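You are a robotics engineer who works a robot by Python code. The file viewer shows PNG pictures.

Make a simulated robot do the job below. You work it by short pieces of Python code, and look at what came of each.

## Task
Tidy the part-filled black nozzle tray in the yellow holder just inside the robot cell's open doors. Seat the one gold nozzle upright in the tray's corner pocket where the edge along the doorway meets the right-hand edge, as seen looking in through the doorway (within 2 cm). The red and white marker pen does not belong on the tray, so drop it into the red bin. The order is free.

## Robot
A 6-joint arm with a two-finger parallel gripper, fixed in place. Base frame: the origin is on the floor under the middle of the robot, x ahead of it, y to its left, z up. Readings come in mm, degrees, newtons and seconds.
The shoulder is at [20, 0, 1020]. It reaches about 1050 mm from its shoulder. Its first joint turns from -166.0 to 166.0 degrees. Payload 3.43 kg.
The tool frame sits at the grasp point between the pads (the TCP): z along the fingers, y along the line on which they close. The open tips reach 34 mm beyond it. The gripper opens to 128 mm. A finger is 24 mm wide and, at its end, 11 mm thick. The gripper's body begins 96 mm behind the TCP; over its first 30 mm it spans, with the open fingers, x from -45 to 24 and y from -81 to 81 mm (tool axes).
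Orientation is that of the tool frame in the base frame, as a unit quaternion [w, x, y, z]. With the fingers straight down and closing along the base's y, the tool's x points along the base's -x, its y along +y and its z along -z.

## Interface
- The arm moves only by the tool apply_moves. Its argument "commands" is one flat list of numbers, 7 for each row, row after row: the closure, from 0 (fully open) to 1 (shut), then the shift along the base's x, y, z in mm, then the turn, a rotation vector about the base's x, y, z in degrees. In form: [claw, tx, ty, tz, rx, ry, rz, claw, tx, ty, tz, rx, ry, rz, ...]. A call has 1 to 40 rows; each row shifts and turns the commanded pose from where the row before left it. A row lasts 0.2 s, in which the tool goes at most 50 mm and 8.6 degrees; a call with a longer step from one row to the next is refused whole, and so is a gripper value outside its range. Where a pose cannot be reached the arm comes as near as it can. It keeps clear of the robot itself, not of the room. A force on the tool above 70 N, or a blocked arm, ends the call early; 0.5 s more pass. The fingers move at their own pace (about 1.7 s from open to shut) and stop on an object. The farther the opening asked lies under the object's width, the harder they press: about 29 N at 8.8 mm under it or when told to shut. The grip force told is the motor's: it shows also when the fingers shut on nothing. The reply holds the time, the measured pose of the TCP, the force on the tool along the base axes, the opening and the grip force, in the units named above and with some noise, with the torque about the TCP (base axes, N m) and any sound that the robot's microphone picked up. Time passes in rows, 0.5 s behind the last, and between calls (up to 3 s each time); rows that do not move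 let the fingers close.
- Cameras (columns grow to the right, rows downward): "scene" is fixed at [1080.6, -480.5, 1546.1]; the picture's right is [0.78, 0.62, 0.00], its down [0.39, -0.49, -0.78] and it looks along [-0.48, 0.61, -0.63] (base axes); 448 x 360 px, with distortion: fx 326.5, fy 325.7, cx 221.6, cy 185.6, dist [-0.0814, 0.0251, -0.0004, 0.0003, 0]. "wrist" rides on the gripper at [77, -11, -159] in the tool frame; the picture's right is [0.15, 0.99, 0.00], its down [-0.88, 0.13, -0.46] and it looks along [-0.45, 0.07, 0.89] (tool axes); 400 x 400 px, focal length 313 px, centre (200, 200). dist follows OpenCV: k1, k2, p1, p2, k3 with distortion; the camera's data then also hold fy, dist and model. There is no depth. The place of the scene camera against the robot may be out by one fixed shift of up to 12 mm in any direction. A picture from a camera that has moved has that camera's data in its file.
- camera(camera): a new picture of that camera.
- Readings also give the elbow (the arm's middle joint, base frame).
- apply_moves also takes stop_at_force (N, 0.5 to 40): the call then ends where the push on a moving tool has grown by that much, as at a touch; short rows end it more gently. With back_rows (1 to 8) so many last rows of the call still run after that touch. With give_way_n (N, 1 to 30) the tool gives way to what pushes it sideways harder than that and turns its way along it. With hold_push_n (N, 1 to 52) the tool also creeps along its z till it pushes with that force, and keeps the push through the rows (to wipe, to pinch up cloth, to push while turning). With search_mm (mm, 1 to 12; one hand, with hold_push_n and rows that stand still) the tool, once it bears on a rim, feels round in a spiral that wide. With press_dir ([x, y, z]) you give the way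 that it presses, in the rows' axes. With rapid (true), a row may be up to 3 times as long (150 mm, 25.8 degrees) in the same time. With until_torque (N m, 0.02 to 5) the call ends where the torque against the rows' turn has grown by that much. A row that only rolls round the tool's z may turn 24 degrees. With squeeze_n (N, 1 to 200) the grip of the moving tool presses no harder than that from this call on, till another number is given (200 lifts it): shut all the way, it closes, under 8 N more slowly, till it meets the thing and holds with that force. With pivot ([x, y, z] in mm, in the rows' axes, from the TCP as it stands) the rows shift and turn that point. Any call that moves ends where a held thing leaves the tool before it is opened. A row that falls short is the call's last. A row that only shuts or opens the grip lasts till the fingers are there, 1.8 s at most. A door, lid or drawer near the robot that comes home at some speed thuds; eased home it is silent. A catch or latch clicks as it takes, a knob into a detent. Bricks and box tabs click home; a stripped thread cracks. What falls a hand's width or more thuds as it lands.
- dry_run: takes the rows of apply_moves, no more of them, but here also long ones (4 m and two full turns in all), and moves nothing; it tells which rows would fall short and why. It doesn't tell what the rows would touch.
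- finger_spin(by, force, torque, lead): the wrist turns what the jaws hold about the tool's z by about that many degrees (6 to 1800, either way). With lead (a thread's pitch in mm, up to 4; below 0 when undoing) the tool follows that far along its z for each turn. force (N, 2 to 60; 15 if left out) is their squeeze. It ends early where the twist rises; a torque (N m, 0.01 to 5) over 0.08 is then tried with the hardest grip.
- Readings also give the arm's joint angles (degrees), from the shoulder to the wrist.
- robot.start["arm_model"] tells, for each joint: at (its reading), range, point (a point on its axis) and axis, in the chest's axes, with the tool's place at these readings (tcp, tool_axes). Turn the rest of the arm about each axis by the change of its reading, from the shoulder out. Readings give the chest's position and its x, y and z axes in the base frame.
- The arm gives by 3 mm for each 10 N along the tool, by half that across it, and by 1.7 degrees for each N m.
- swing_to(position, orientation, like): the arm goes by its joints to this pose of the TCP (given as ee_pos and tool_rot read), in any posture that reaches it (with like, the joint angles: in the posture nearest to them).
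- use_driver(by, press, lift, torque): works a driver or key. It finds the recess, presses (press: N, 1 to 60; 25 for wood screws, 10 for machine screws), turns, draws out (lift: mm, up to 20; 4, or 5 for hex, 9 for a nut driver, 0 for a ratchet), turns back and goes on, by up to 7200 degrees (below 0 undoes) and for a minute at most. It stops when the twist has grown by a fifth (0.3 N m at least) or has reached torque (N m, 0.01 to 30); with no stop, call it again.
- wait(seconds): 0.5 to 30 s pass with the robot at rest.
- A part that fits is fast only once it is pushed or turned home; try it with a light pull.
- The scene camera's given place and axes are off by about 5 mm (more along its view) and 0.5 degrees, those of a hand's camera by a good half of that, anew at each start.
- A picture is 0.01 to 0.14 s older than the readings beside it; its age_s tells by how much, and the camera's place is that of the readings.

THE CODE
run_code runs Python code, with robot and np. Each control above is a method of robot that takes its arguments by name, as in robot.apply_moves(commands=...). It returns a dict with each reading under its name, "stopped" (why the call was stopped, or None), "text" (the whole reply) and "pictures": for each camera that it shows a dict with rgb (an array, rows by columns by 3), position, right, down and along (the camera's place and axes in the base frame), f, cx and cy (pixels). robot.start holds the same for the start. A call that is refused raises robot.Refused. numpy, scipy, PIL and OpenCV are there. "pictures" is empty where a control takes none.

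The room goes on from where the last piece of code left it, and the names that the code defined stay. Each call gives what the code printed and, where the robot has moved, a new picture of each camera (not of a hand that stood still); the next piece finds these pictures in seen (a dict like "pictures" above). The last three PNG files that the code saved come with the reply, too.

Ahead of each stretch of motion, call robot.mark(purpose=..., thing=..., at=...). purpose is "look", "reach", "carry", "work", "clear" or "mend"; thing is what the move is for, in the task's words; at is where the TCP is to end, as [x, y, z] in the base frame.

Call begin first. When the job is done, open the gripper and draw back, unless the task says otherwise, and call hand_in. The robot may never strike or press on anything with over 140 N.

Request:
begin()

```text
The code runs in /workdir/runs/start0.
time_s: 0.0
ee_pos: [345.0, 309.1, 1234.1]
tool_rot: [0.0, 0.0, 1.0, 0.001]
force: [-0.4, 0.2, 0.2]
torque: [0.02, -0.03, -0.03]
grip_width: 128.1
grip_force: 0.0
joint angles: [-43.7, 1.5, 0.0, 84.3, 0.0, 94.2, 43.8]
elbow: [59.1, 35.0, 1418.3]
chest position: [0.6, -0.4, 1017.9]
chest axes: [[1.0, -0.0004, -0.0002], [0.0004, 1.0, 0.0], [0.0002, 0.0, 1.0]]
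at 0 s; pictures: scene, wrist
```

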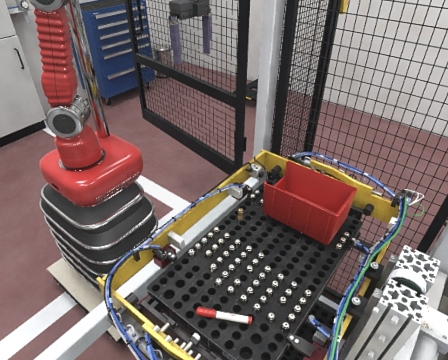

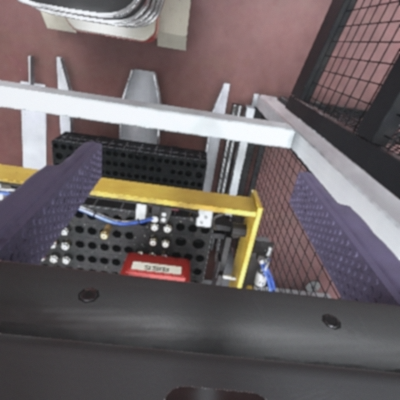

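```python
import cv2, PIL.Image as I
s=robot.start
print({k:v for k,v in s.items() if k not in('pictures',)})
for k,p in s['pictures'].items():
    print(k,{a:b for a,b in p.items() if a!='rgb'})
sc=s['pictures']['scene']; wr=s['pictures']['wrist']
I.fromarray(sc['rgb']).resize((448*3,360*3),I.BICUBIC).save('sc.png')
I.fromarray(wr['rgb']).resize((1200,1200),I.BICUBIC).save('wr.png')
```

```text
{'stopped': None, 'text': 'time_s: 0.0\nee_pos: [345.0, 309.1, 1234.1]\ntool_rot: [0.0, 0.0, 1.0, 0.001]\nforce: [-0.4, 0.2, 0.2]\ntorque: [0.02, -0.03, -0.03]\ngrip_width: 128.1\ngrip_force: 0.0\njoint angles: [-43.7, 1.5, 0.0, 84.3, 0.0, 94.2, 43.8]\nelbow: [59.1, 35.0, 1418.3]\nchest position: [0.6, -0.4, 1017.9]\nchest axes: [[1.0, -0.0004, -0.0002], [0.0004, 1.0, 0.0], [0.0002, 0.0, 1.0]]', 'time_s': 0.0, 'ee_pos': [345.0, 309.1, 1234.1], 'tool_rot': [0.0, 0.0, 1.0, 0.001], 'force': [-0.4, 0.2, 0.2], 'torque': [0.02, -0.03, -0.03], 'grip_width': 128.1, 'grip_force': 0.0, 'joint angles': [-43.7, 1.5, 0.0, 84.3, 0.0, 94.2, 43.8], 'elbow': [59.1, 35.0, 1418.3], 'chest position': [0.6, -0.4, 1017.9], 'chest axes': [[1.0, -0.0004, -0.0002], [0.0004, 1.0, 0.0], [0.0002, 0.0, 1.0]], 'arm_model': {'at': [-43.72, 1.5, 0.0, 84.29, 0.0, 94.21, 43.76], 'range': [[-164.0, 164.0], [-84.0, 118.0], [0.0, 0.0], [2.0, 147.0], [-164.0, 164.0], [-115.0, 115.0], [-172.0, 172.0]], 'point': [[19.8, 0.0, -173.5], [19.8, 0.0, 1.5], [22.1, 2.1, 121.0], [56.2, 34.8, 398.7], [146.7, 121.4, 448.1], [343.6, 309.6, 468.1], [343.6, 309.6, 398.1]], 'axis': [[0.0002, 0.0, -1.0], [-0.6911, 0.7228, -0.0001], [0.0, 0.0, 0.0], [-0.6911, 0.7228, -0.0001], [0.7208, 0.6892, 0.0734], [-0.6911, 0.7228, -0.0001], [0.0001, 0.0, -1.0]], 'slides': [False, False, False, False, False, False, False], 'tcp': [343.6, 309.6,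 217.1], 'tool_axes': [[-1.0, 0.0007, -0.0001], [0.0007, 1.0, 0.0], [0.0001, 0.0, -1.0]]}}
scene {'position': array([1080.6, -480.5, 1546.1]), 'right': array([0.7828, 0.6223, 0.    ]), 'down': array([ 0.3901, -0.4906, -0.7792]), 'along': array([-0.4849,  0.6099, -0.6268]), 'f': 326.5, 'cx': 221.6, 'cy': 185.6, 'fy': 325.7, 'dist': array([-0.0814,  0.0251, -0.0004,  0.0003,  0.    ]), 'model': 'radial', 'age_s': 0.097}
wrist {'position': array([ 267.4,  298.6, 1394.2]), 'right': array([-0.1465,  0.9892, -0.    ]), 'down': array([0.8799, 0.1303, 0.4569]), 'along': array([ 0.4519,  0.0669, -0.8896]), 'f': 313.2, 'cx': 200.0, 'cy': 200.0, 'age_s': 0.046}
at 0 s; pictures: sc.png, wr.png
```

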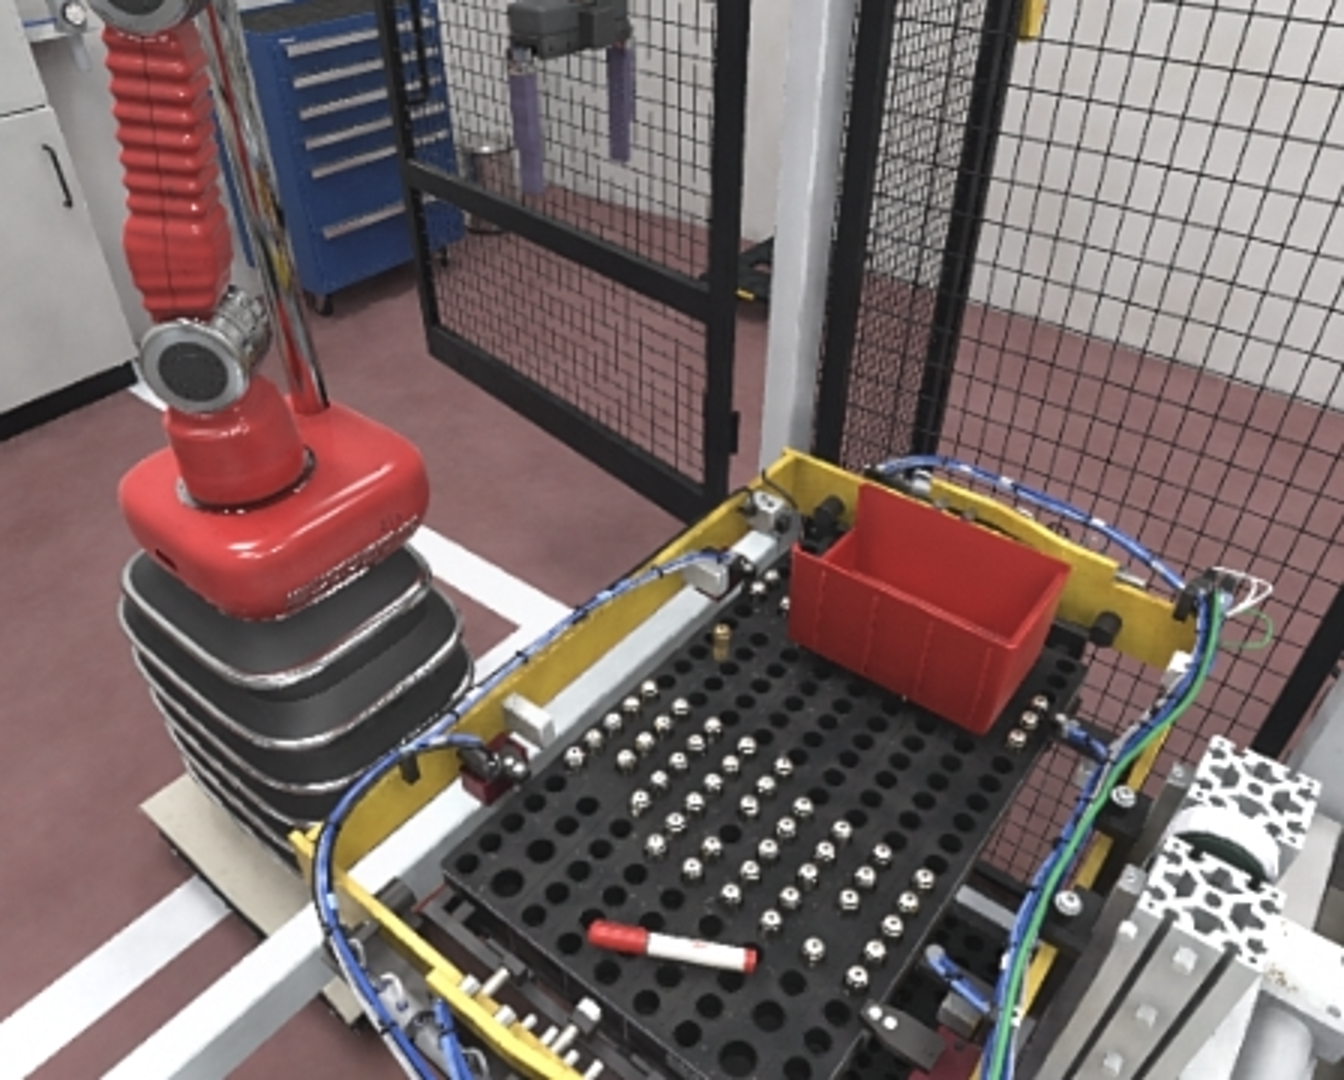

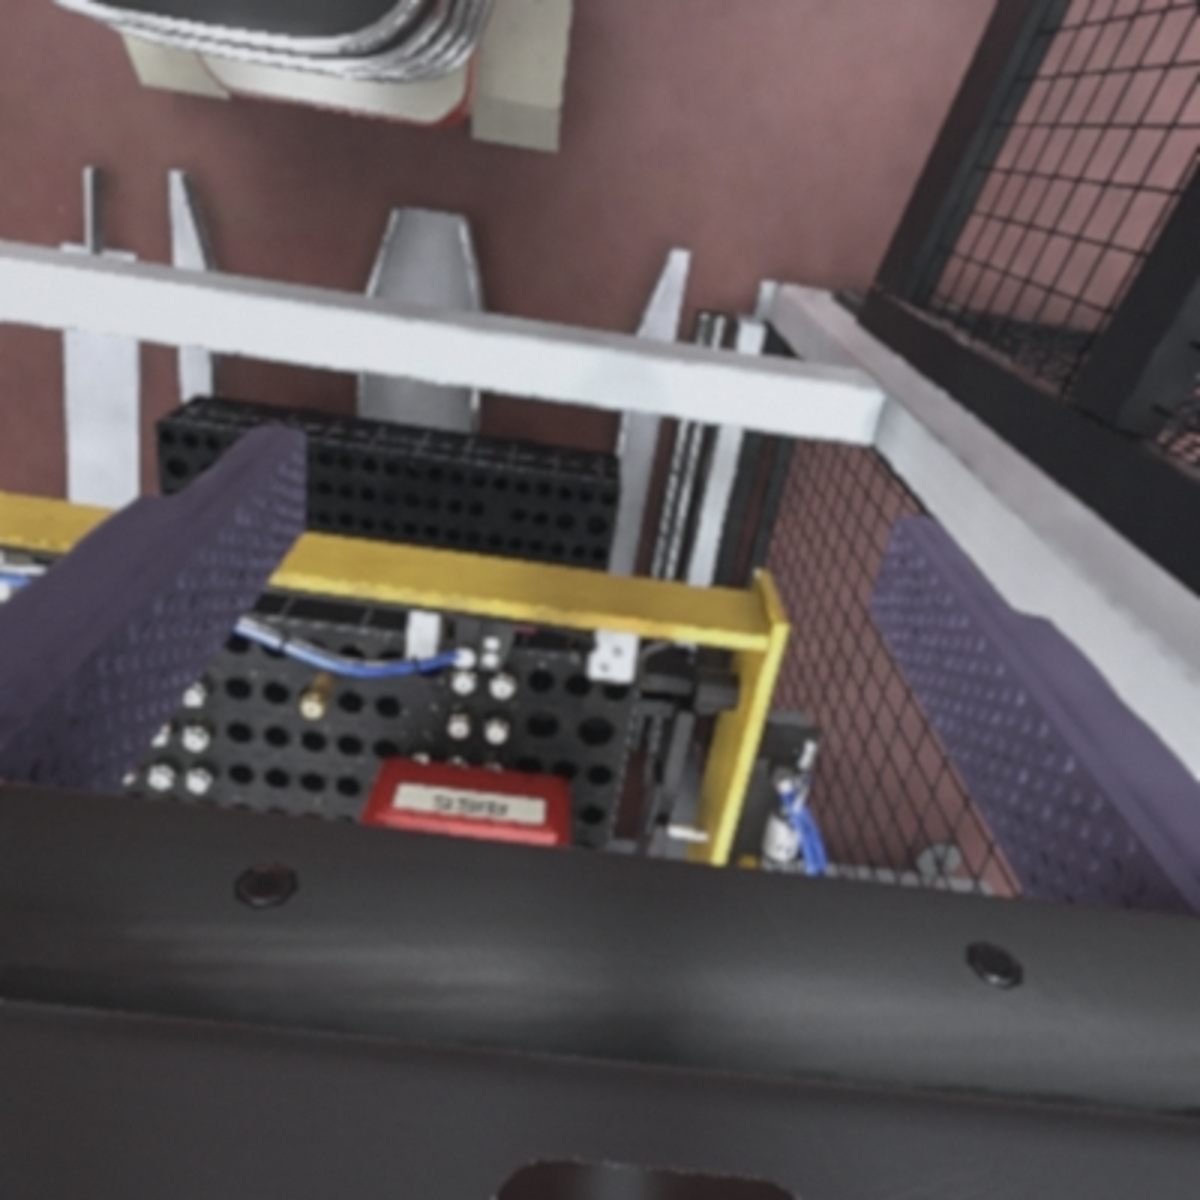

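```python
def avg(cam,n=8):
    ps=[robot.camera(camera=cam)['pictures'][cam] for i in range(n)]
    p=dict(ps[-1]); p['rgb']=np.mean([q['rgb'].astype(float) for q in ps],0)
    for k in('position','right','down','along'): p[k]=np.mean([q[k] for q in ps],0)
    return p
def ray(p,u,v):
    if 'dist' in p:
        K=np.array([[p['f'],0,p['cx']],[0,p['fy'],p['cy']],[0,0,1]])
        x,y=cv2.undistortPoints(np.array([[[u,v]]],float),K,np.array(p['dist']))[0,0]
    else: x,y=(u-p['cx'])/p['f'],(v-p['cy'])/p['f']
    d=x*p['right']+y*p['down']+p['along']; return np.array(p['position']),d/np.linalg.norm(d)
def proj(p,P):
    d=np.array(P,float)-p['position']; x,y=d@p['right']/(d@p['along']),d@p['down']/(d@p['along'])
    if 'dist' in p:
        k1,k2,p1,p2,k3=p['dist']; r=x*x+y*y; g=1+k1*r+k2*r*r
        x,y=x*g+2*p1*x*y+p2*(r+2*x*x),y*g+p1*(r+2*y*y)+2*p2*x*y
    return np.array([p['cx']+p['f']*x,p['cy']+p.get('fy',p['f'])*y])
def atz(p,u,v,z):
    o,d=ray(p,u,v); return o+d*(z-o[2])/d[2]
def tri(*obs):
    A=np.zeros((3,3));b=np.zeros(3);rs=[ray(*o) for o in obs]
    for o,d in rs:
        M=np.eye(3)-np.outer(d,d);A+=M;b+=M@o
    P=np.linalg.solve(A,b)
    return P.round(1),[round(float(np.linalg.norm(np.cross(P-o,d))),1) for o,d in rs]
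def crop(p,x0,y0,x1,y1,k,name,gam=1.0,step=10):
    a=np.clip(p['rgb'][y0:y1,x0:x1].astype(float),0,255)
    a=(255*(a/255)**gam)
    a=np.clip(cv2.resize(a,None,fx=k,fy=k,interpolation=cv2.INTER_CUBIC),0,255).astype(np.uint8).copy()
    for x in range((x0+step-1)//step*step,x1,step):
        X=int((x-x0+.5)*k); cv2.line(a,(X,0),(X,8),(0,255,0),1); cv2.putText(a,str(x),(X-12,20),0,.4,(0,255,0),1)
    for y in range((y0+step-1)//step*step,y1,step):
        Y=int((y-y0+.5)*k); cv2.line(a,(0,Y),(8,Y),(0,255,0),1); cv2.putText(a,str(y),(10,Y+4),0,.4,(0,255,0),1)
    I.fromarray(a).save(name); return a
S0=avg('scene');W0=avg('wrist')
crop(S0,130,230,290,360,8,'a.png',.7)
crop(S0,210,140,380,270,8,'b.png',.7)
crop(W0,30,170,280,300,5,'c.png',.7)
print(tri((S0,240.3,209.5),(W0,104,235)))
```

```text
(array([657.8, 150.5, 840.9]), [2.7, 2.7])
at 0 s; pictures: a.png, b.png, c.png
```

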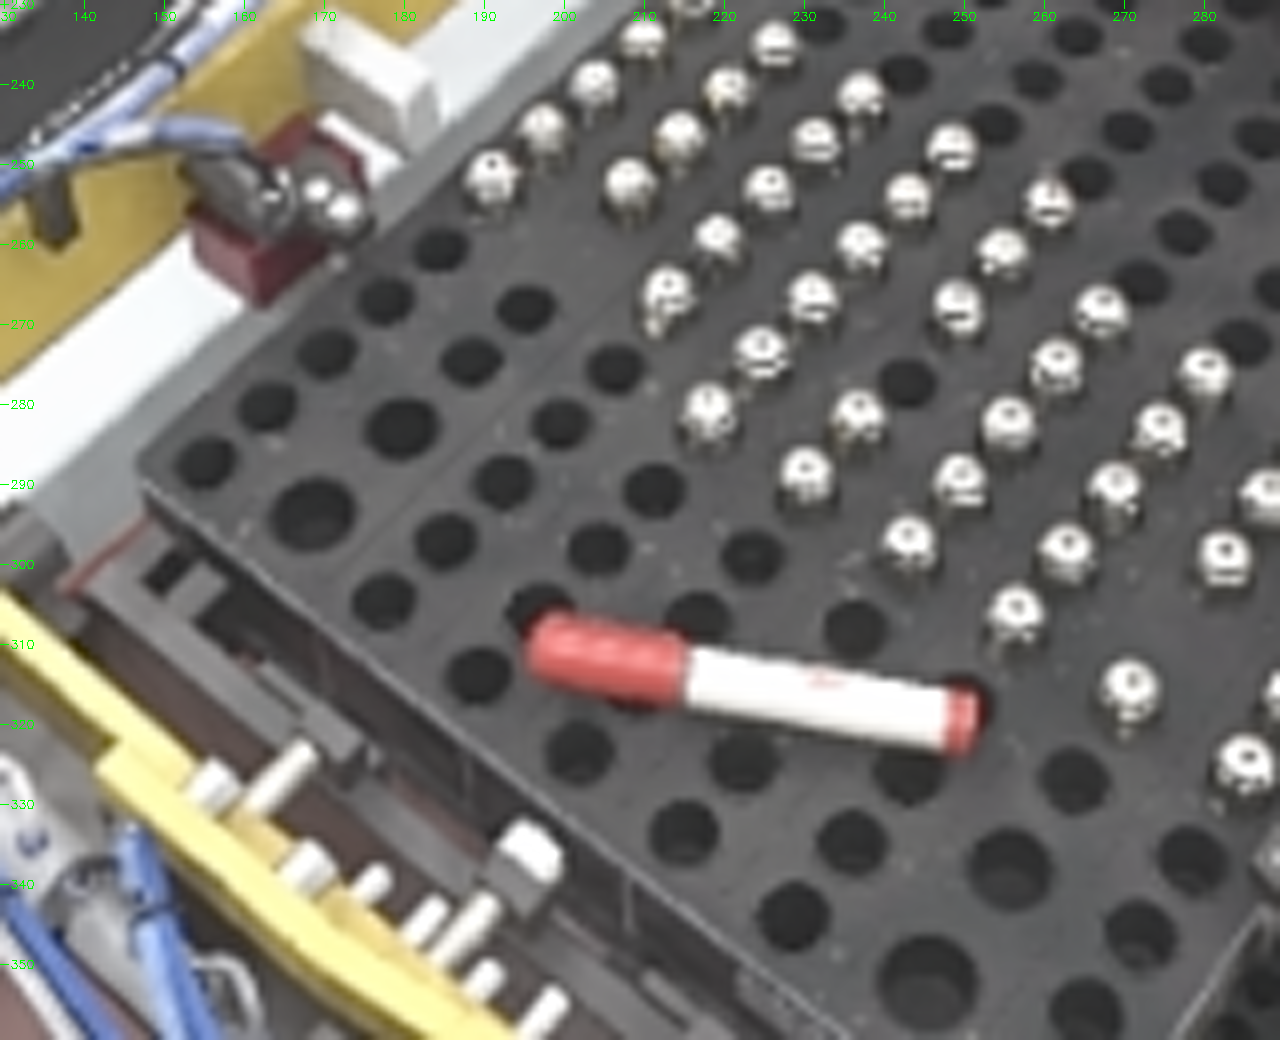

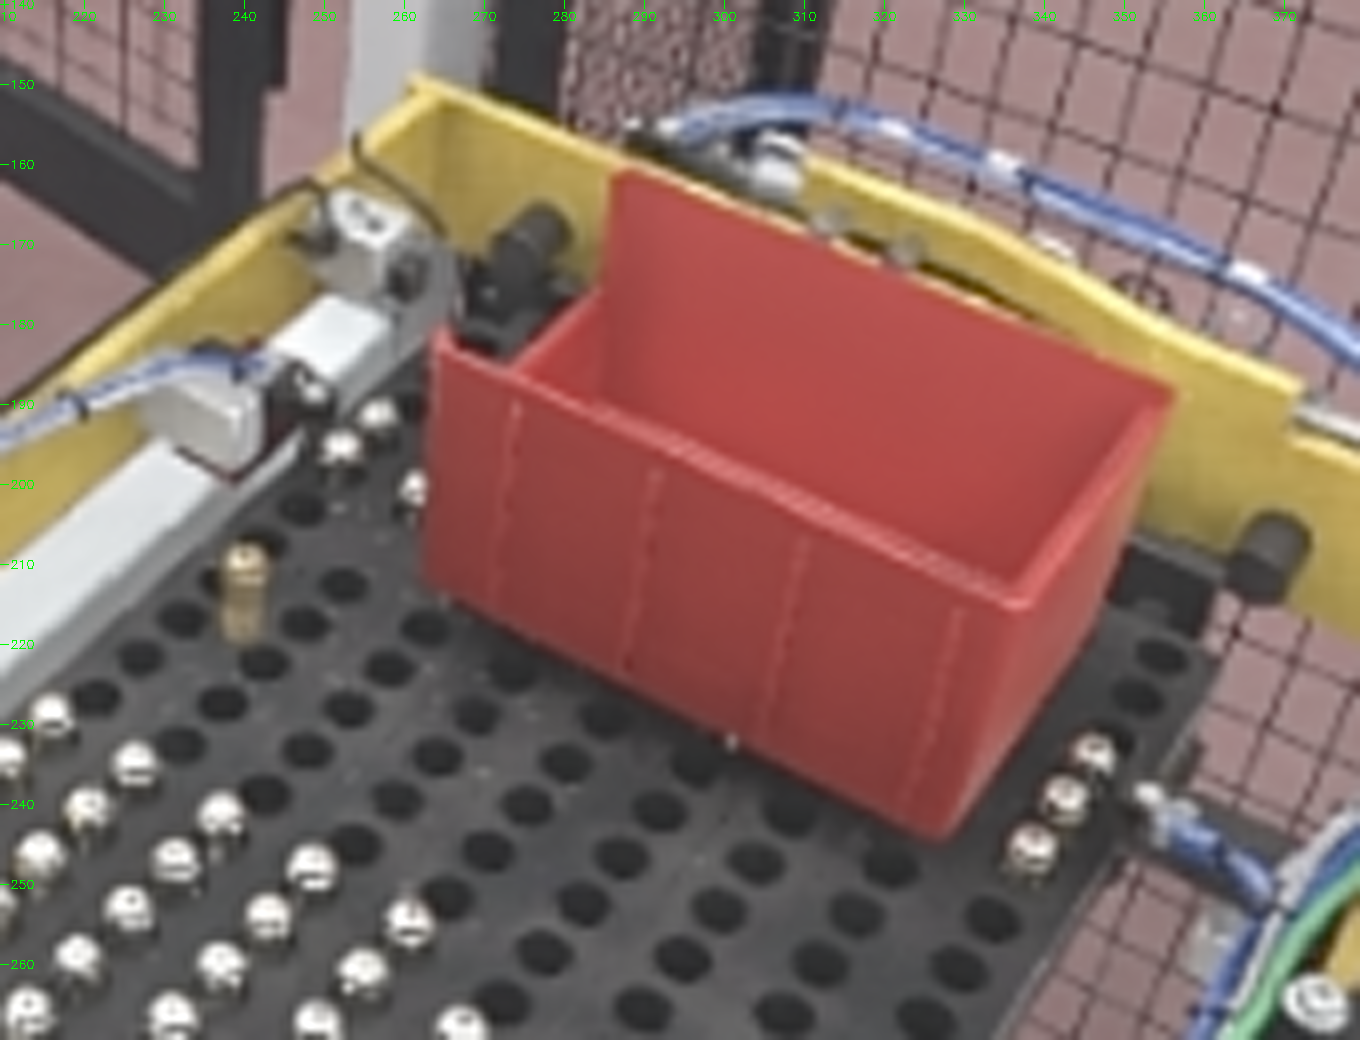

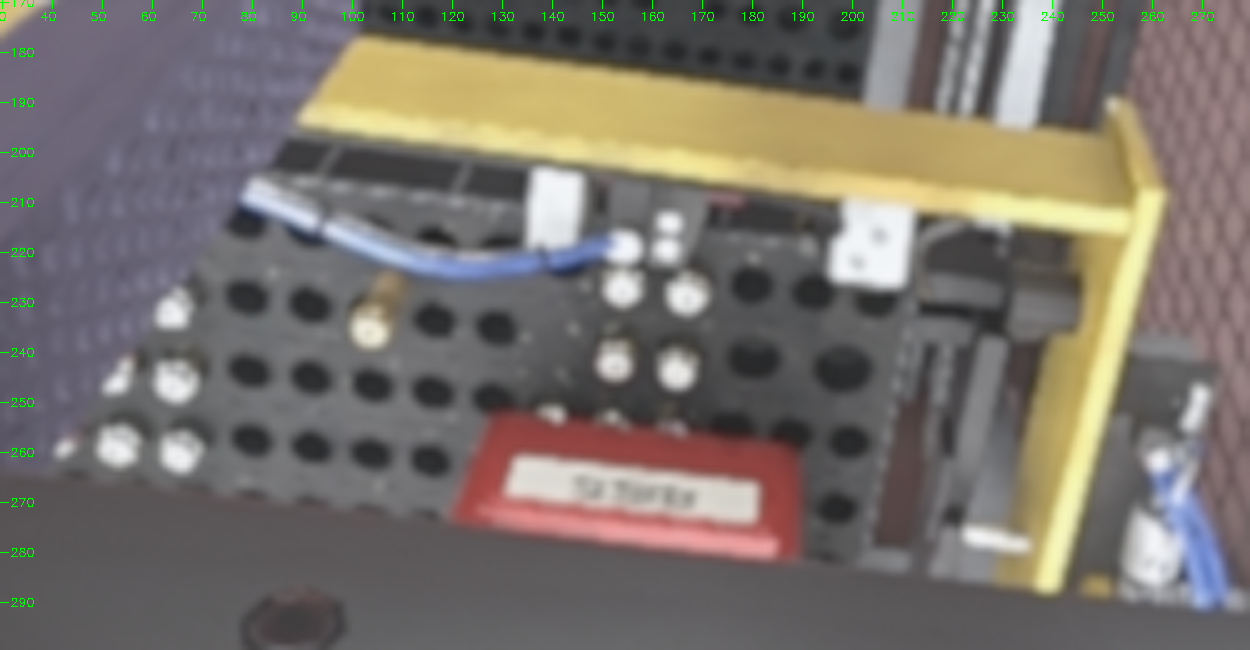

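```python
prs=[((232,232.7),(78.7,229)),((237.2,227.5),(91.5,230.5)),((247.5,217.5),(116.2,233.5)),((252.3,212.5),(128.6,235)),((247.7,233.4),(91.6,245)),((253,228.1),(104,246.5)),((258,223),(116,248)),((262.7,218),(128,249)),((259.2,239.5),(92,259)),((264.1,234),(104,260.3))]
for a,b in prs: print(tri((S0,*a),(W0,*b)))
print('noz top',tri((S0,240.2,209),(W0,103.4,236)))
print('yellow corner',tri((S0,262.5,150.5),(W0,259,210)))
print('silver',tri((S0,252,195),(W0,153.8,227.5)),tri((S0,256.6,190.8),(W0,166.6,229)))
zt=812
for n,uv in dict(corner=(155,287.4),c2=(162.7,280.2),c3=(170.2,273.7),big=(168.4,293.7),r3=(177.4,304.7),r4=(189.2,314),traycorner=(146.5,288),nozbase=(239.6,218.5),binb1=(263,212.5),binb2=(326.5,244.5),binb3=(347,215)).items(): print(n,atz(S0,*uv,zt).round(1))
for n,uv in dict(pen1=(195.5,310.3),pen2=(251.5,319.5),cap=(215,313.5)).items(): print(n,atz(S0,*uv,zt+8).round(1))
for z in(900,920,940):
  print(z,[atz(S0,*uv,z).round(0) for uv in[(264.5,181),(337,215.5),(356,188.5),(287,161)]])
```

```text
(array([676.9,  84. , 802.5]), [3.3, 3.3])
(array([676.4, 112.1, 802.6]), [3.6, 3.6])
(array([676.1, 167.6, 803.7]), [2.9, 2.9])
(array([675.4, 195.6, 804.8]), [2.7, 2.7])
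(array([716.4, 112. , 802.4]), [3.4, 3.4])
(array([716.4, 140.4, 802.7]), [3.1, 3.1])
(array([716.4, 168.1, 803.3]), [2.8, 2.8])
(array([715.5, 196. , 803.4]), [2.2, 2.2])
(array([757.5, 112.9, 801.9]), [2.7, 2.7])
(array([757. , 140.9, 802.2]), [2.7, 2.7])
noz top (array([658.1, 149.8, 843.9]), [3.1, 3.1])
yellow corner (array([541.1, 453.9, 863. ]), [1.2, 1.2])
silver (array([635.4, 251. , 822.7]), [3.1, 3.1]) (array([635.2, 278.9, 823.1]), [2.7, 2.7])
corner [ 640.8 -206.2  812. ]
c2 [ 640.3 -177.9  812. ]
c3 [ 640.9 -150.5  812. ]
big [ 681.5 -197.4  812. ]
r3 [ 721.5 -205.5  812. ]
r4 [ 761.6 -205.7  812. ]
traycorner [ 625.  -221.5  812. ]
nozbase [662.1 138.1 812. ]
binb1 [705.5 208.  812. ]
binb2 [928.5 208.7 812. ]
binb3 [928.2 368.1 812. ]
pen1 [ 770.3 -191.9  820. ]
pen2 [ 890.3 -127.3  820. ]
cap [ 812.6 -168.9  820. ]
900 [array([674., 253., 900.]), array([924., 246., 900.]), array([923., 401., 900.]), array([674., 398., 900.])]
920 [array([687., 230., 920.]), array([929., 224., 920.]), array([928., 374., 920.]), array([687., 371., 920.])]
940 [array([699., 207., 940.]), array([934., 201., 940.]), array([933., 347., 940.]), array([699., 344., 940.])]
at 0 s; pictures: none, as the robot has not moved
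```

```python
from scipy.spatial.transform import Rotation as Ro
print('cable',tri((S0,219,190.5),(W0,139,221)),tri((S0,239,185),(W0,139,221)),tri((S0,219,190.5),(W0,93.5,215)))
def Rq(q): return Ro.from_quat([q[1],q[2],q[3],q[0]])
CMD={'p':np.array(s['ee_pos'],float),'R':Rq(s['tool_rot']),'c':0.0}
R0=Ro.from_quat([0,1,0,0])
def cl(w): return float(np.clip(1-w/128,0,1))
def plan(pts,R=None,c=None,vmax=40,n=None,cfrac=(0,0.7),rfrac=(0,1),bez=False):
    P=np.array([CMD['p']]+[np.array(q,float) for q in pts])
    if bez:
        from scipy.special import comb
        t=np.linspace(0,1,400)[:,None];m=len(P)-1
        P=sum(comb(m,i)*t**i*(1-t)**(m-i)*P[i] for i in range(m+1))
    L=np.r_[0,np.cumsum(np.linalg.norm(np.diff(P,axis=0),axis=1))]
    rv=np.zeros(3) if R is None else (R*CMD['R'].inv()).as_rotvec(degrees=True)
    if n is None: n=int(max(2,np.ceil(1.5*L[-1]/vmax),np.ceil(1.5*np.linalg.norm(rv)/7.5/(rfrac[1]-rfrac[0]))))
    ss=lambda t:(lambda t:3*t*t-2*t**3)(np.clip(t,0,1))
    t=np.linspace(0,1,n+1);u=ss(t)
    Q=np.stack([np.interp(u*L[-1],L,P[:,i]) for i in range(3)],1)
    ur=ss((t-rfrac[0])/(rfrac[1]-rfrac[0]))
    c=CMD['c'] if c is None else c
    uc=np.clip((t-cfrac[0])/(cfrac[1]-cfrac[0]),0,1)
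    return np.array([[CMD['c']+(c-CMD['c'])*uc[i+1],*(Q[i+1]-Q[i]),*(rv*(ur[i+1]-ur[i]))] for i in range(n)])
def run(rows,**k):
    rows=np.array(rows,float).reshape(-1,7)
    r=robot.apply_moves(commands=[float(x) for x in rows.ravel()],**k)
    for w in rows:
        CMD['p']=CMD['p']+w[1:4];CMD['R']=Ro.from_rotvec(w[4:],degrees=True)*CMD['R'];CMD['c']=w[0]
    if r['stopped']: CMD['p']=np.array(r['ee_pos'],float)
    print(r['text']);print('cmd',CMD['p'].round(1));return r
rows=plan([(610,165,1080),(655,148,935)],R=R0,c=cl(50),bez=True,vmax=45)
print(len(rows));print(robot.dry_run(commands=[float(x) for x in rows.ravel()])['text'])
d=[]
p=CMD['p']
for q in [(658,148,860),(658,148,930),(635,-203,930),(635,-203,840),(830,-160,900),(830,-160,838),(830,-160,1010),(810,295,1010),(810,295,930)]:
    d+=[0.6,*(np.array(q)-p),0,0,0];p=np.array(q)
print(robot.dry_run(commands=[float(x) for x in d])['text'])
```

```text
cable (array([574.2, 198.8, 860.7]), [37.4, 37.4]) (array([597.9, 224.5, 864.3]), [2.8, 2.8]) (array([581.8, 141.3, 886.5]), [4.9, 4.9])
16
every row is in reach
would fall short: row 5, 6, 7, 8, 9 (row 5: the arm is stretched; short by 35.0 mm and 0.0 degrees; no clear posture reaches the last pose from here; it does with the tool turned by [21.0, -21.0, 0.0] degrees about the base axes)
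at 0 s; pictures: scene, wrist
```

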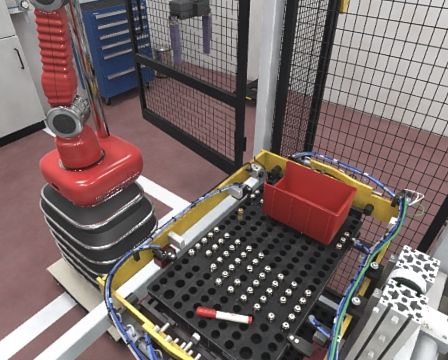

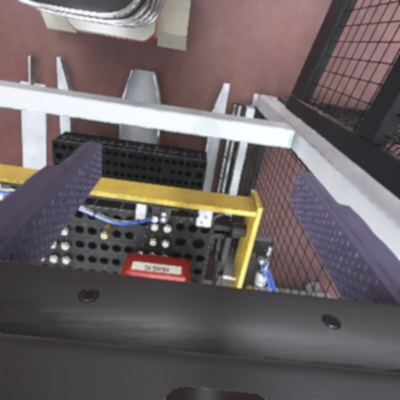

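```python
robot.mark(purpose="reach",thing="gold nozzle",at=[658,148,862])
r=run(rows)
W1=avg('wrist');S1=avg('scene')
crop(W1,100,100,300,300,6,'a.png',.7)
crop(S1,190,110,330,250,8,'b.png',.7)
print({k:v for k,v in W1.items() if k!='rgb'})
```

```text
time_s: 4.5
ee_pos: [652.6, 150.3, 936.2]
tool_rot: [0.0, -0.001, 1.0, 0.0]
force: [0.1, -0.1, 0.2]
torque: [0.03, 0.0, -0.01]
grip_width: 50.8
grip_force: 0.1
joint angles: [-13.4, 36.1, 0.0, 78.2, -0.2, 65.5, 13.4]
elbow: [281.7, 59.8, 1319.6]
joints allow a turn about the tool's z of: [150.0, -180.0]
chest position: [0.9, -0.4, 1017.9]
chest axes: [[1.0, -0.0003, -0.0004], [0.0003, 1.0, 0.0], [0.0004, 0.0, 1.0]]
cmd [655. 148. 935.]
{'position': array([ 575.5,  139.6, 1096.2]), 'right': array([-0.1487,  0.9889, -0.0031]), 'down': array([0.8787, 0.1335, 0.4583]), 'along': array([ 0.4536,  0.0655, -0.8888]), 'f': 313.2, 'cx': 200.0, 'cy': 200.0, 'age_s': 0.021}
at 4 s; pictures: scene, wrist, a.png, b.png
```

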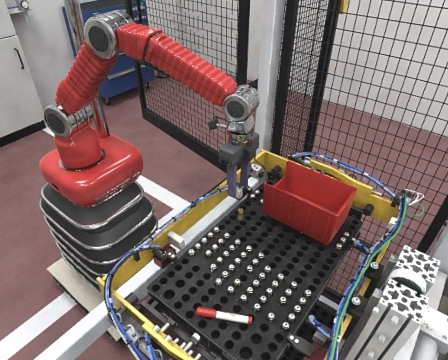

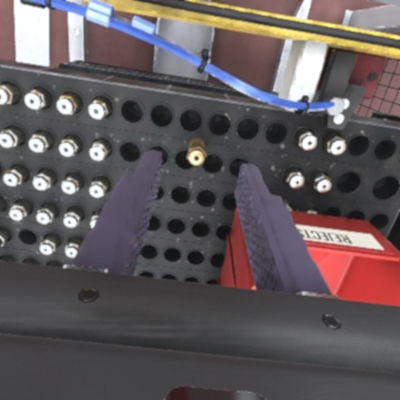

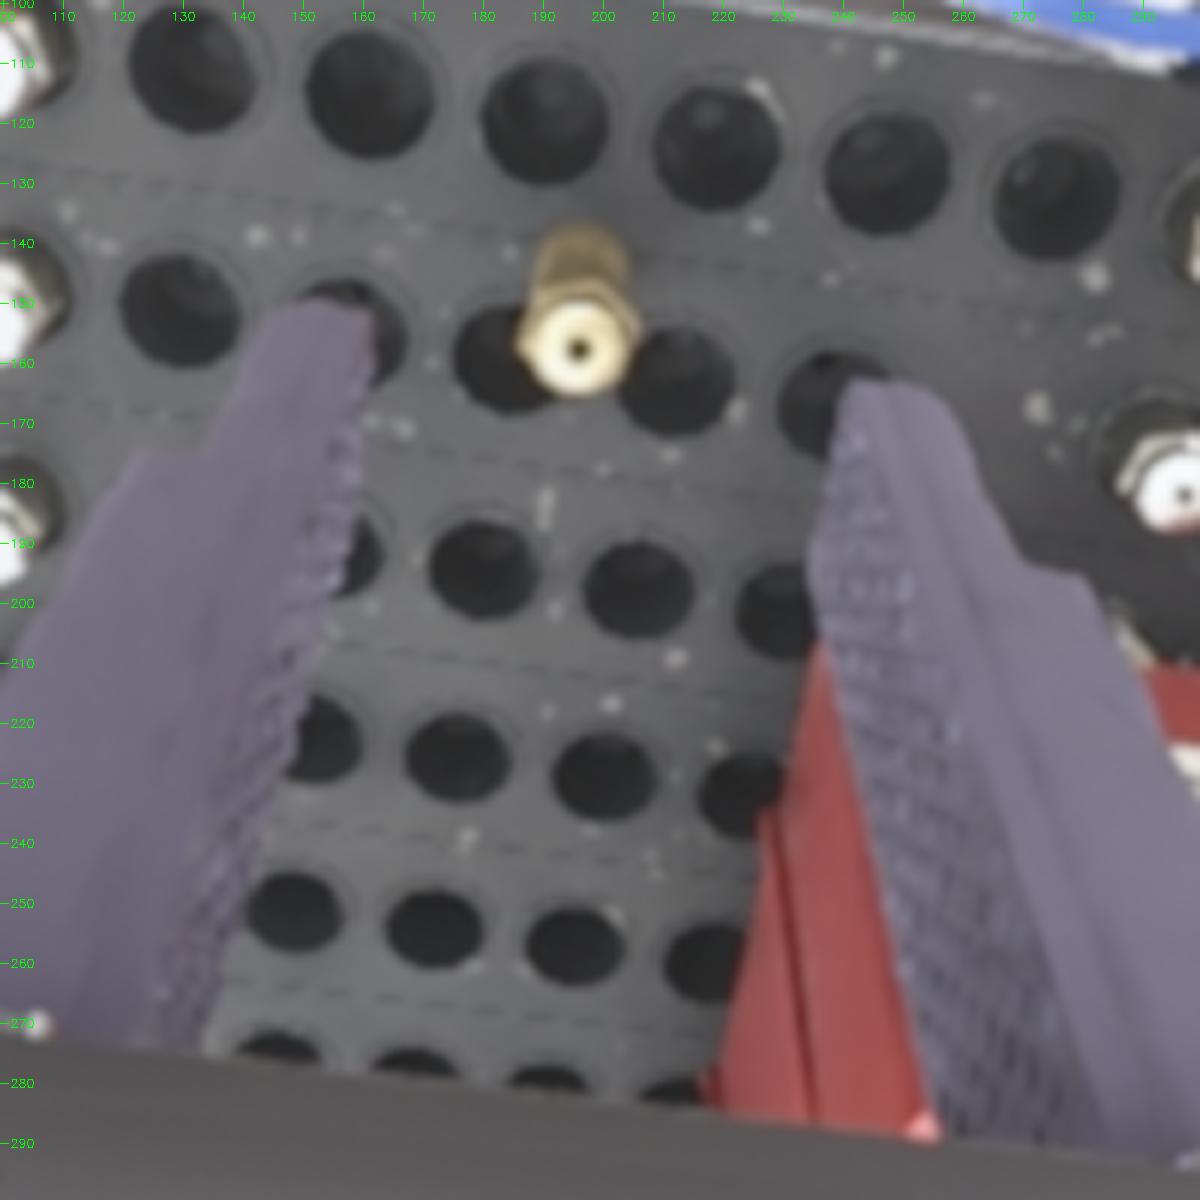

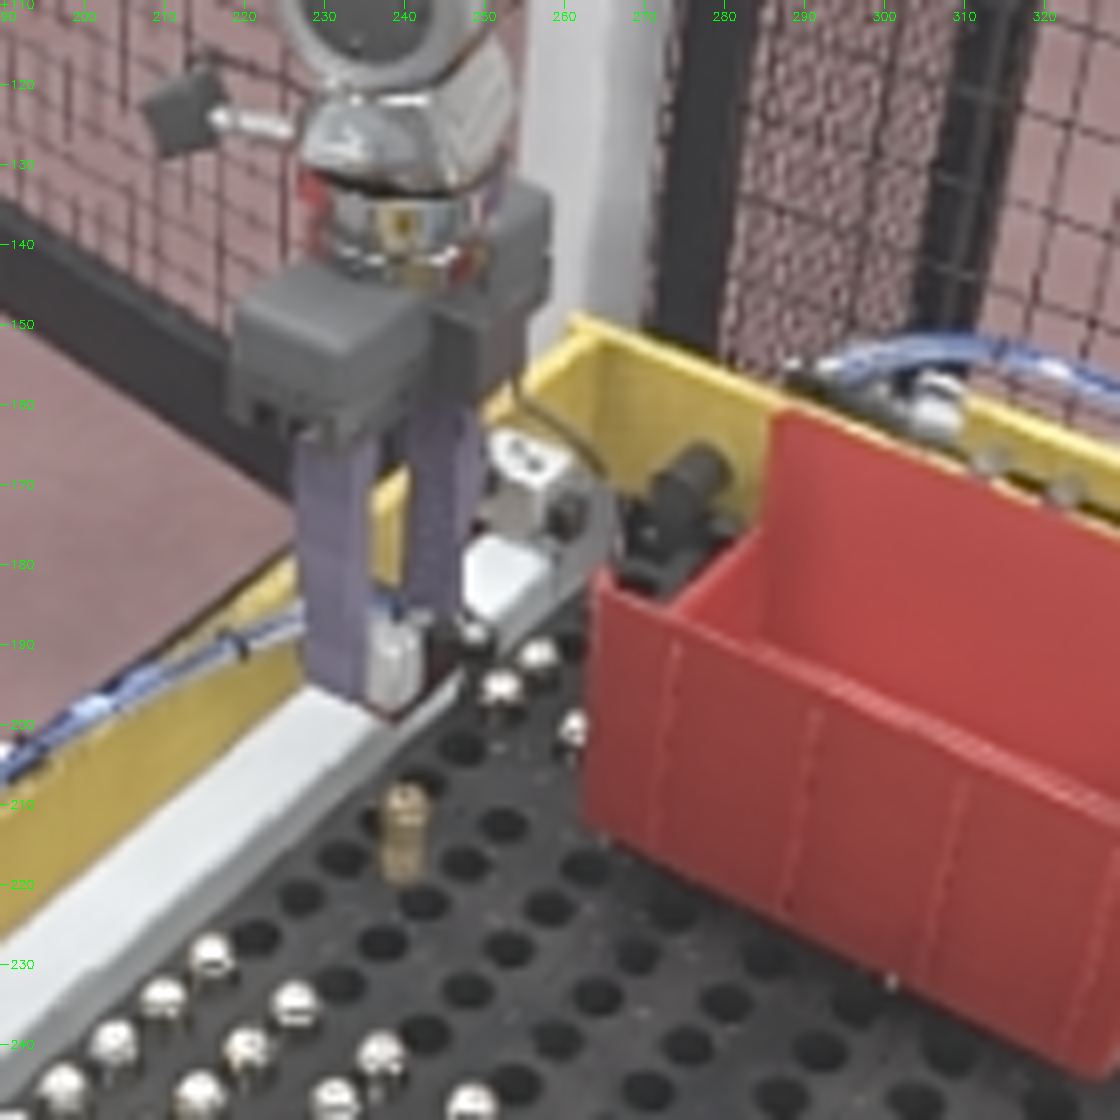

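```python
h=[((232,232.7),(78.7,229),(129.5,151.2)),((247.5,217.5),(116.2,233.5),(212,163)),((253,228.1),(104,246.5),(180,194.4)),((258,223),(116,248),(205.8,197.7)),((264.1,234),(104,260.3),(175.7,225.6))]
for a,b,c in h: print(tri((W0,*b),(W1,*c)),tri((S0,*a),(W1,*c)))
print('top',tri((W0,103.4,236),(W1,196,157.5)),tri((S0,240.2,209),(W1,196,157.5)))
for z in (800,803,806):
    print(z,[atz(W1,*uv,z).round(1) for uv in [(131.5,110.5),(161,115.2),(190.3,119.6),(219,124),(247.4,128.3),(275.5,132.5),(129.5,151.2),(180,194.4),(175.7,225.6),(171.8,254.4)]])
    print('dia',np.linalg.norm(atz(W1,179.8,118,z)-atz(W1,200.9,121,z)),'base',atz(W1,196.5,144.5,z))
for z in(838,841,844,847): print(atz(W1,196,157.5,z).round(1))
tcp=np.array(r['ee_pos'])
for dx in(-12,-6,0,6,12): print(dx,[proj(W1,tcp+[dx,dy,-34]).round(1) for dy in(-25.4,25.4)])
print([proj(S1,tcp+[dx,dy,-34]).round(1) for dx,dy in((-12,-36),(12,-36),(12,-25),(12,25))])
crop(W1,176,128,216,176,24,'a.png',1,5)
crop(W1,0,0,400,300,3,'b.png',.8,20)
print([robot.camera(camera='wrist').get('ee_pos') for i in range(4)])
```

```text
(array([685.8,  83.3, 793.7]), [0.3, 0.3]) (array([678.8,  82.8, 804.6]), [4.1, 4.1])
(array([685.6, 167.5, 793.7]), [0.3, 0.3]) (array([678.4, 164.1, 808. ]), [3.1, 3.1])
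(array([727.3, 139.6, 791.9]), [0.0, 0.0]) (array([718. , 137.5, 806.1]), [2.9, 2.9])
(array([726.4, 167.7, 793.2]), [0.0, 0.0]) (array([717.8, 164.7, 806.9]), [2.3, 2.3])
(array([768.1, 139.6, 791.3]), [0.3, 0.3]) (array([757.7, 138. , 804.9]), [2.0, 2.0])
top (array([668.4, 149.1, 833.3]), [0.1, 0.1]) (array([660.8, 146.3, 848.1]), [3.3, 3.3])
800 [array([643.8,  84.7, 800. ]), array([644. , 112.2, 800. ]), array([644. , 139.8, 800. ]), array([644. , 167.2, 800. ]), array([644. , 194.6, 800. ]), array([643.9, 222.1, 800. ]), array([683.6,  84.7, 800. ]), array([723.3, 139.6, 800. ]), array([762.4, 139.5, 800. ]), array([802.4, 139.5, 800. ])]
dia 19.983972236063025 base [666.97398823 149.00303037 800.        ]
803 [array([643.1,  85.2, 803. ]), array([643.3, 112.4, 803. ]), array([643.3, 139.8, 803. ]), array([643.3, 166.9, 803. ]), array([643.3, 194. , 803. ]), array([643.3, 221.2, 803. ]), array([682.5,  85.2, 803. ]), array([721.8, 139.6, 803. ]), array([760.5, 139.5, 803. ]), array([800.1, 139.5, 803. ])]
dia 19.781568736035357 base [666.047513   148.90779373 803.        ]
806 [array([642.4,  85.8, 806. ]), array([642.6, 112.7, 806. ]), array([642.6, 139.8, 806. ]), array([642.6, 166.6, 806. ]), array([642.6, 193.5, 806. ]), array([642.6, 220.4, 806. ]), array([681.4,  85.8, 806. ]), array([720.3, 139.6, 806. ]), array([758.6, 139.5, 806. ]), array([797.8, 139.5, 806. ])]
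dia 19.57916523600772 base [665.12103776 148.8125571  806.        ]
[666.8 149.  838. ]
[665.7 148.9 841. ]
[664.7 148.8 844. ]
[663.6 148.7 847. ]
-12 [array([163.2, 147.5]), array([240.8, 158.8])]
-6 [array([162.3, 156.3]), array([238.9, 167.3])]
0 [array([161.5, 164.9]), array([237.1, 175.6])]
6 [array([160.6, 173.3]), array([235.3, 183.7])]
12 [array([159.8, 181.4]), array([233.5, 191.6])]
[array([230.2, 198.3]), array([236.6, 201.6]), array([238.8, 199.7]), array([248.4, 191.3])]
[None, None, None, None]
at 4 s; pictures: a.png, b.png
```

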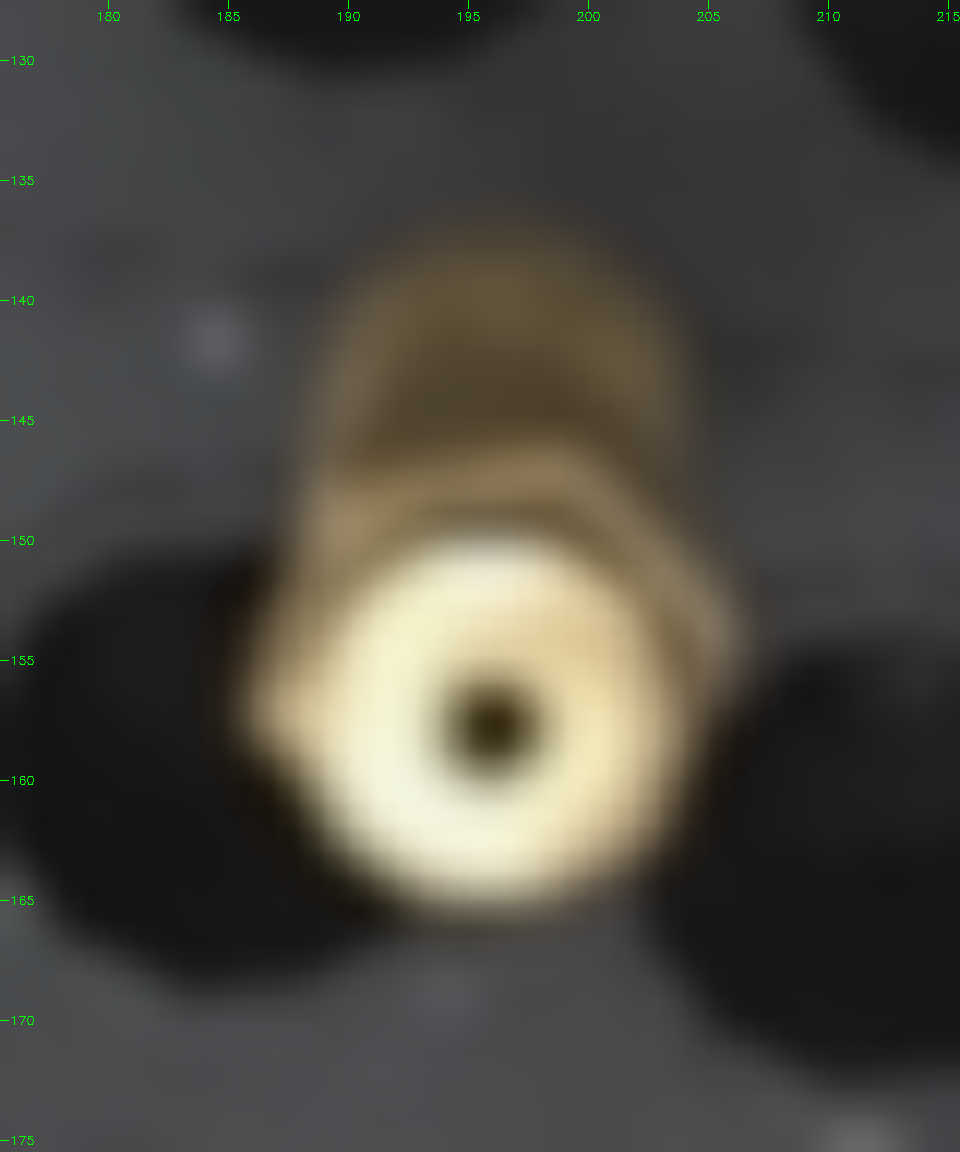

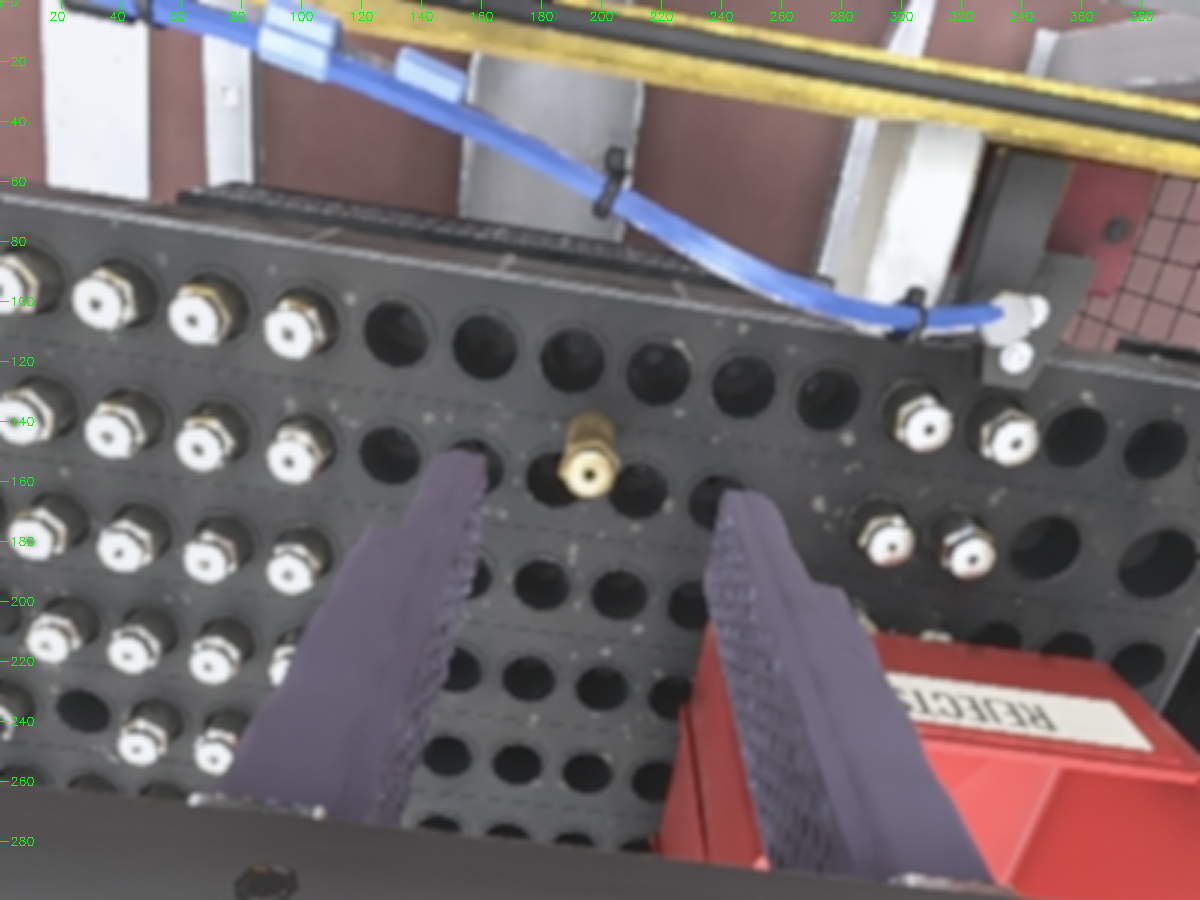

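```python
from scipy.ndimage import map_coordinates
from scipy.optimize import least_squares
def projN(p,P):
    d=np.atleast_2d(P)-p['position']; w=d@p['along'];x,y=d@p['right']/w,d@p['down']/w
    if 'dist' in p:
        k1,k2,p1,p2,k3=p['dist']; r=x*x+y*y; g=1+k1*r+k2*r*r
        x,y=x*g+2*p1*x*y+p2*(r+2*x*x),y*g+p1*(r+2*y*y)+2*p2*x*y
    return np.stack([p['cx']+p['f']*x,p['cy']+p.get('fy',p['f'])*y],1)
def hole(p,u,v,z=797,rad=10):
    g=p['rgb'].astype(float).mean(2);c=atz(p,u,v,z)
    for it in range(4):
        E=[]
        for a in np.linspace(0,2*np.pi,36,endpoint=False):
            rr=np.linspace(rad-5,rad+4.5,39);P=c+np.outer(rr,[np.cos(a),np.sin(a),0]);q=projN(p,P)
            val=map_coordinates(g,[q[:,1],q[:,0]],order=3)
            i=np.argmax(np.gradient(val));E.append(P[i,:2])
        E=np.array(E)
        f=least_squares(lambda x:np.linalg.norm(E-x[:2],axis=1)-x[2],[c[0],c[1],rad],loss='soft_l1',f_scale=.3)
        c=np.array([*f.x[:2],z])
    return projN(p,c)[0],f.x[2],np.sqrt(np.mean(f.fun**2))
# grid index: i along x (0 near), j along y (0 = the column at y~139.6)
obs=[]
def addobs(name,p,ij,org,z,px,py,th):
    for i,j in ij:
        uv=proj(p,[org[0]+px*i,org[1]+py*j,z]);q,rad,e=hole(p,*uv,z)
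        if e<th and abs(rad-10)<1.5: obs.append((name,i,j,q))
addobs('W1',W1,[(0,j) for j in range(-2,4)]+[(1,-2),(2,0),(2,1),(3,0),(3,1),(4,-1),(4,0),(4,1),(0,6),(0,7)],(644,139.7),800,39.6,27.45,.6)
addobs('W0',W0,[(1,-2),(1,-1),(1,1),(1,2),(2,-2),(2,-1),(2,0),(2,1),(3,-2),(3,-1),(3,0),(3,1),(0,6),(2,8),(3,8)],(645.5,139.6),793,40.5,28.1,1.2)
addobs('S',S0,[(i,j) for i in range(0,9) for j in (-2,-1,0,-12,-11,-10,-9)],(636,139.8),803,40.4,28.1,1.0)
from collections import Counter;print(Counter(o[0] for o in obs))
print(atz(S0,155,287.4,803))
def pert(p,x,local=True):
    q=dict(p);A=np.stack([p['right'],p['down'],p['along']],1)
    B=A@Ro.from_rotvec(x[3:6],degrees=True).as_matrix()
    q['position']=p['position']+A@x[:3];q['right'],q['down'],q['along']=B.T;return q
cams={'W0':W0,'W1':W1,'S':S0}
extra=[('W1',tcp+[-11,-25.4,-34],(162,151.5)),('W1',tcp+[-11,25.4,-34],(240,162.5)),('W1',tcp+[11,25.4,-34],(234,193)),
       ('W0',np.array(s['ee_pos'])+[-11,-64,-34],(101.5,144)),('W0',np.array(s['ee_pos'])+[-11,64,-34],(298,172)),('W0',np.array(s['ee_pos'])+[11,64,-34],(290,201))]
def getc(x): return {k:pert(v,x[6:12] if k=='S' else x[12:18]) for k,v in cams.items()}
def gp(x,i,j):
    a=np.radians(x[5]);u,v=x[3]*i,x[4]*j
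    return np.array([x[0]+u*np.cos(a)-v*np.sin(a),x[1]+u*np.sin(a)+v*np.cos(a),x[2]])
def res(x):
    C=getc(x);o=[]
    for n,i,j,q in obs:o+=list((proj(C[n],gp(x,i,j))-q)/.3)
    for n,P,q in extra:o+=list((proj(C[n],P)-q)/1.2)
    o+=list(x[6:9]/8)+list(x[9:12]/.4)+list(x[12:15]/2)+list(x[15:18]/.25)
    return np.array(o)
f=least_squares(res,np.r_[644,139.7,798,40,27.7,0,np.zeros(12)],loss='soft_l1')
X=f.x;print(X.round(2),np.sqrt(np.mean(f.fun**2)));print(np.sqrt(np.diag(np.linalg.inv(f.jac.T@f.jac))).round(2))
C=getc(X)
print('top',tri((C['S'],240.2,208.8),(C['W0'],103.4,236),(C['W1'],196,157.6)),'base',atz(C['W1'],196.3,144.5,X[2]))
print('corner',gp(X,0,-12))
for a,b in [((215.8,228),(95.3,110.3)),((226.2,234),(96,152.3)),((237,240.3),(95,190.5))]: print('silver',tri((C['S'],*a),(C['W1'],*b)))
crop(S0,205,200,255,250,20,'a.png',.8,5)
```

```text
Counter({'S': 46, 'W0': 15, 'W1': 14})
[ 635.44841783 -202.81060761  803.        ]
[ 6.4517e+02  1.3940e+02  7.9042e+02  4.0610e+01  2.8220e+01  3.0000e-02
  7.1900e+00  7.9400e+00  5.5700e+00 -2.7000e-01  1.7000e-01  1.2000e-01
 -2.6000e-01 -1.6100e+00  1.1000e+00  3.0000e-02  2.0000e-02 -2.0000e-02] 0.3110788217628432
[0.63 0.5  1.64 0.13 0.08 0.14 3.09 2.69 2.72 0.14 0.17 0.14 0.47 0.48
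 1.39 0.08 0.05 0.14]
top (array([667.2, 149. , 831.9]), [0.4, 0.4, 0.2]) base [668.37570994 148.71888682 790.41514182]
corner [ 645.32453644 -199.25173739  790.41514182]
silver (array([645.2,  54.3, 808.7]), [0.1, 0.1])
silver (array([684.9,  54.7, 808.2]), [0.1, 0.1])
silver (array([725.5,  53.9, 809.1]), [0.2, 0.2])
at 4 s; pictures: a.png
```

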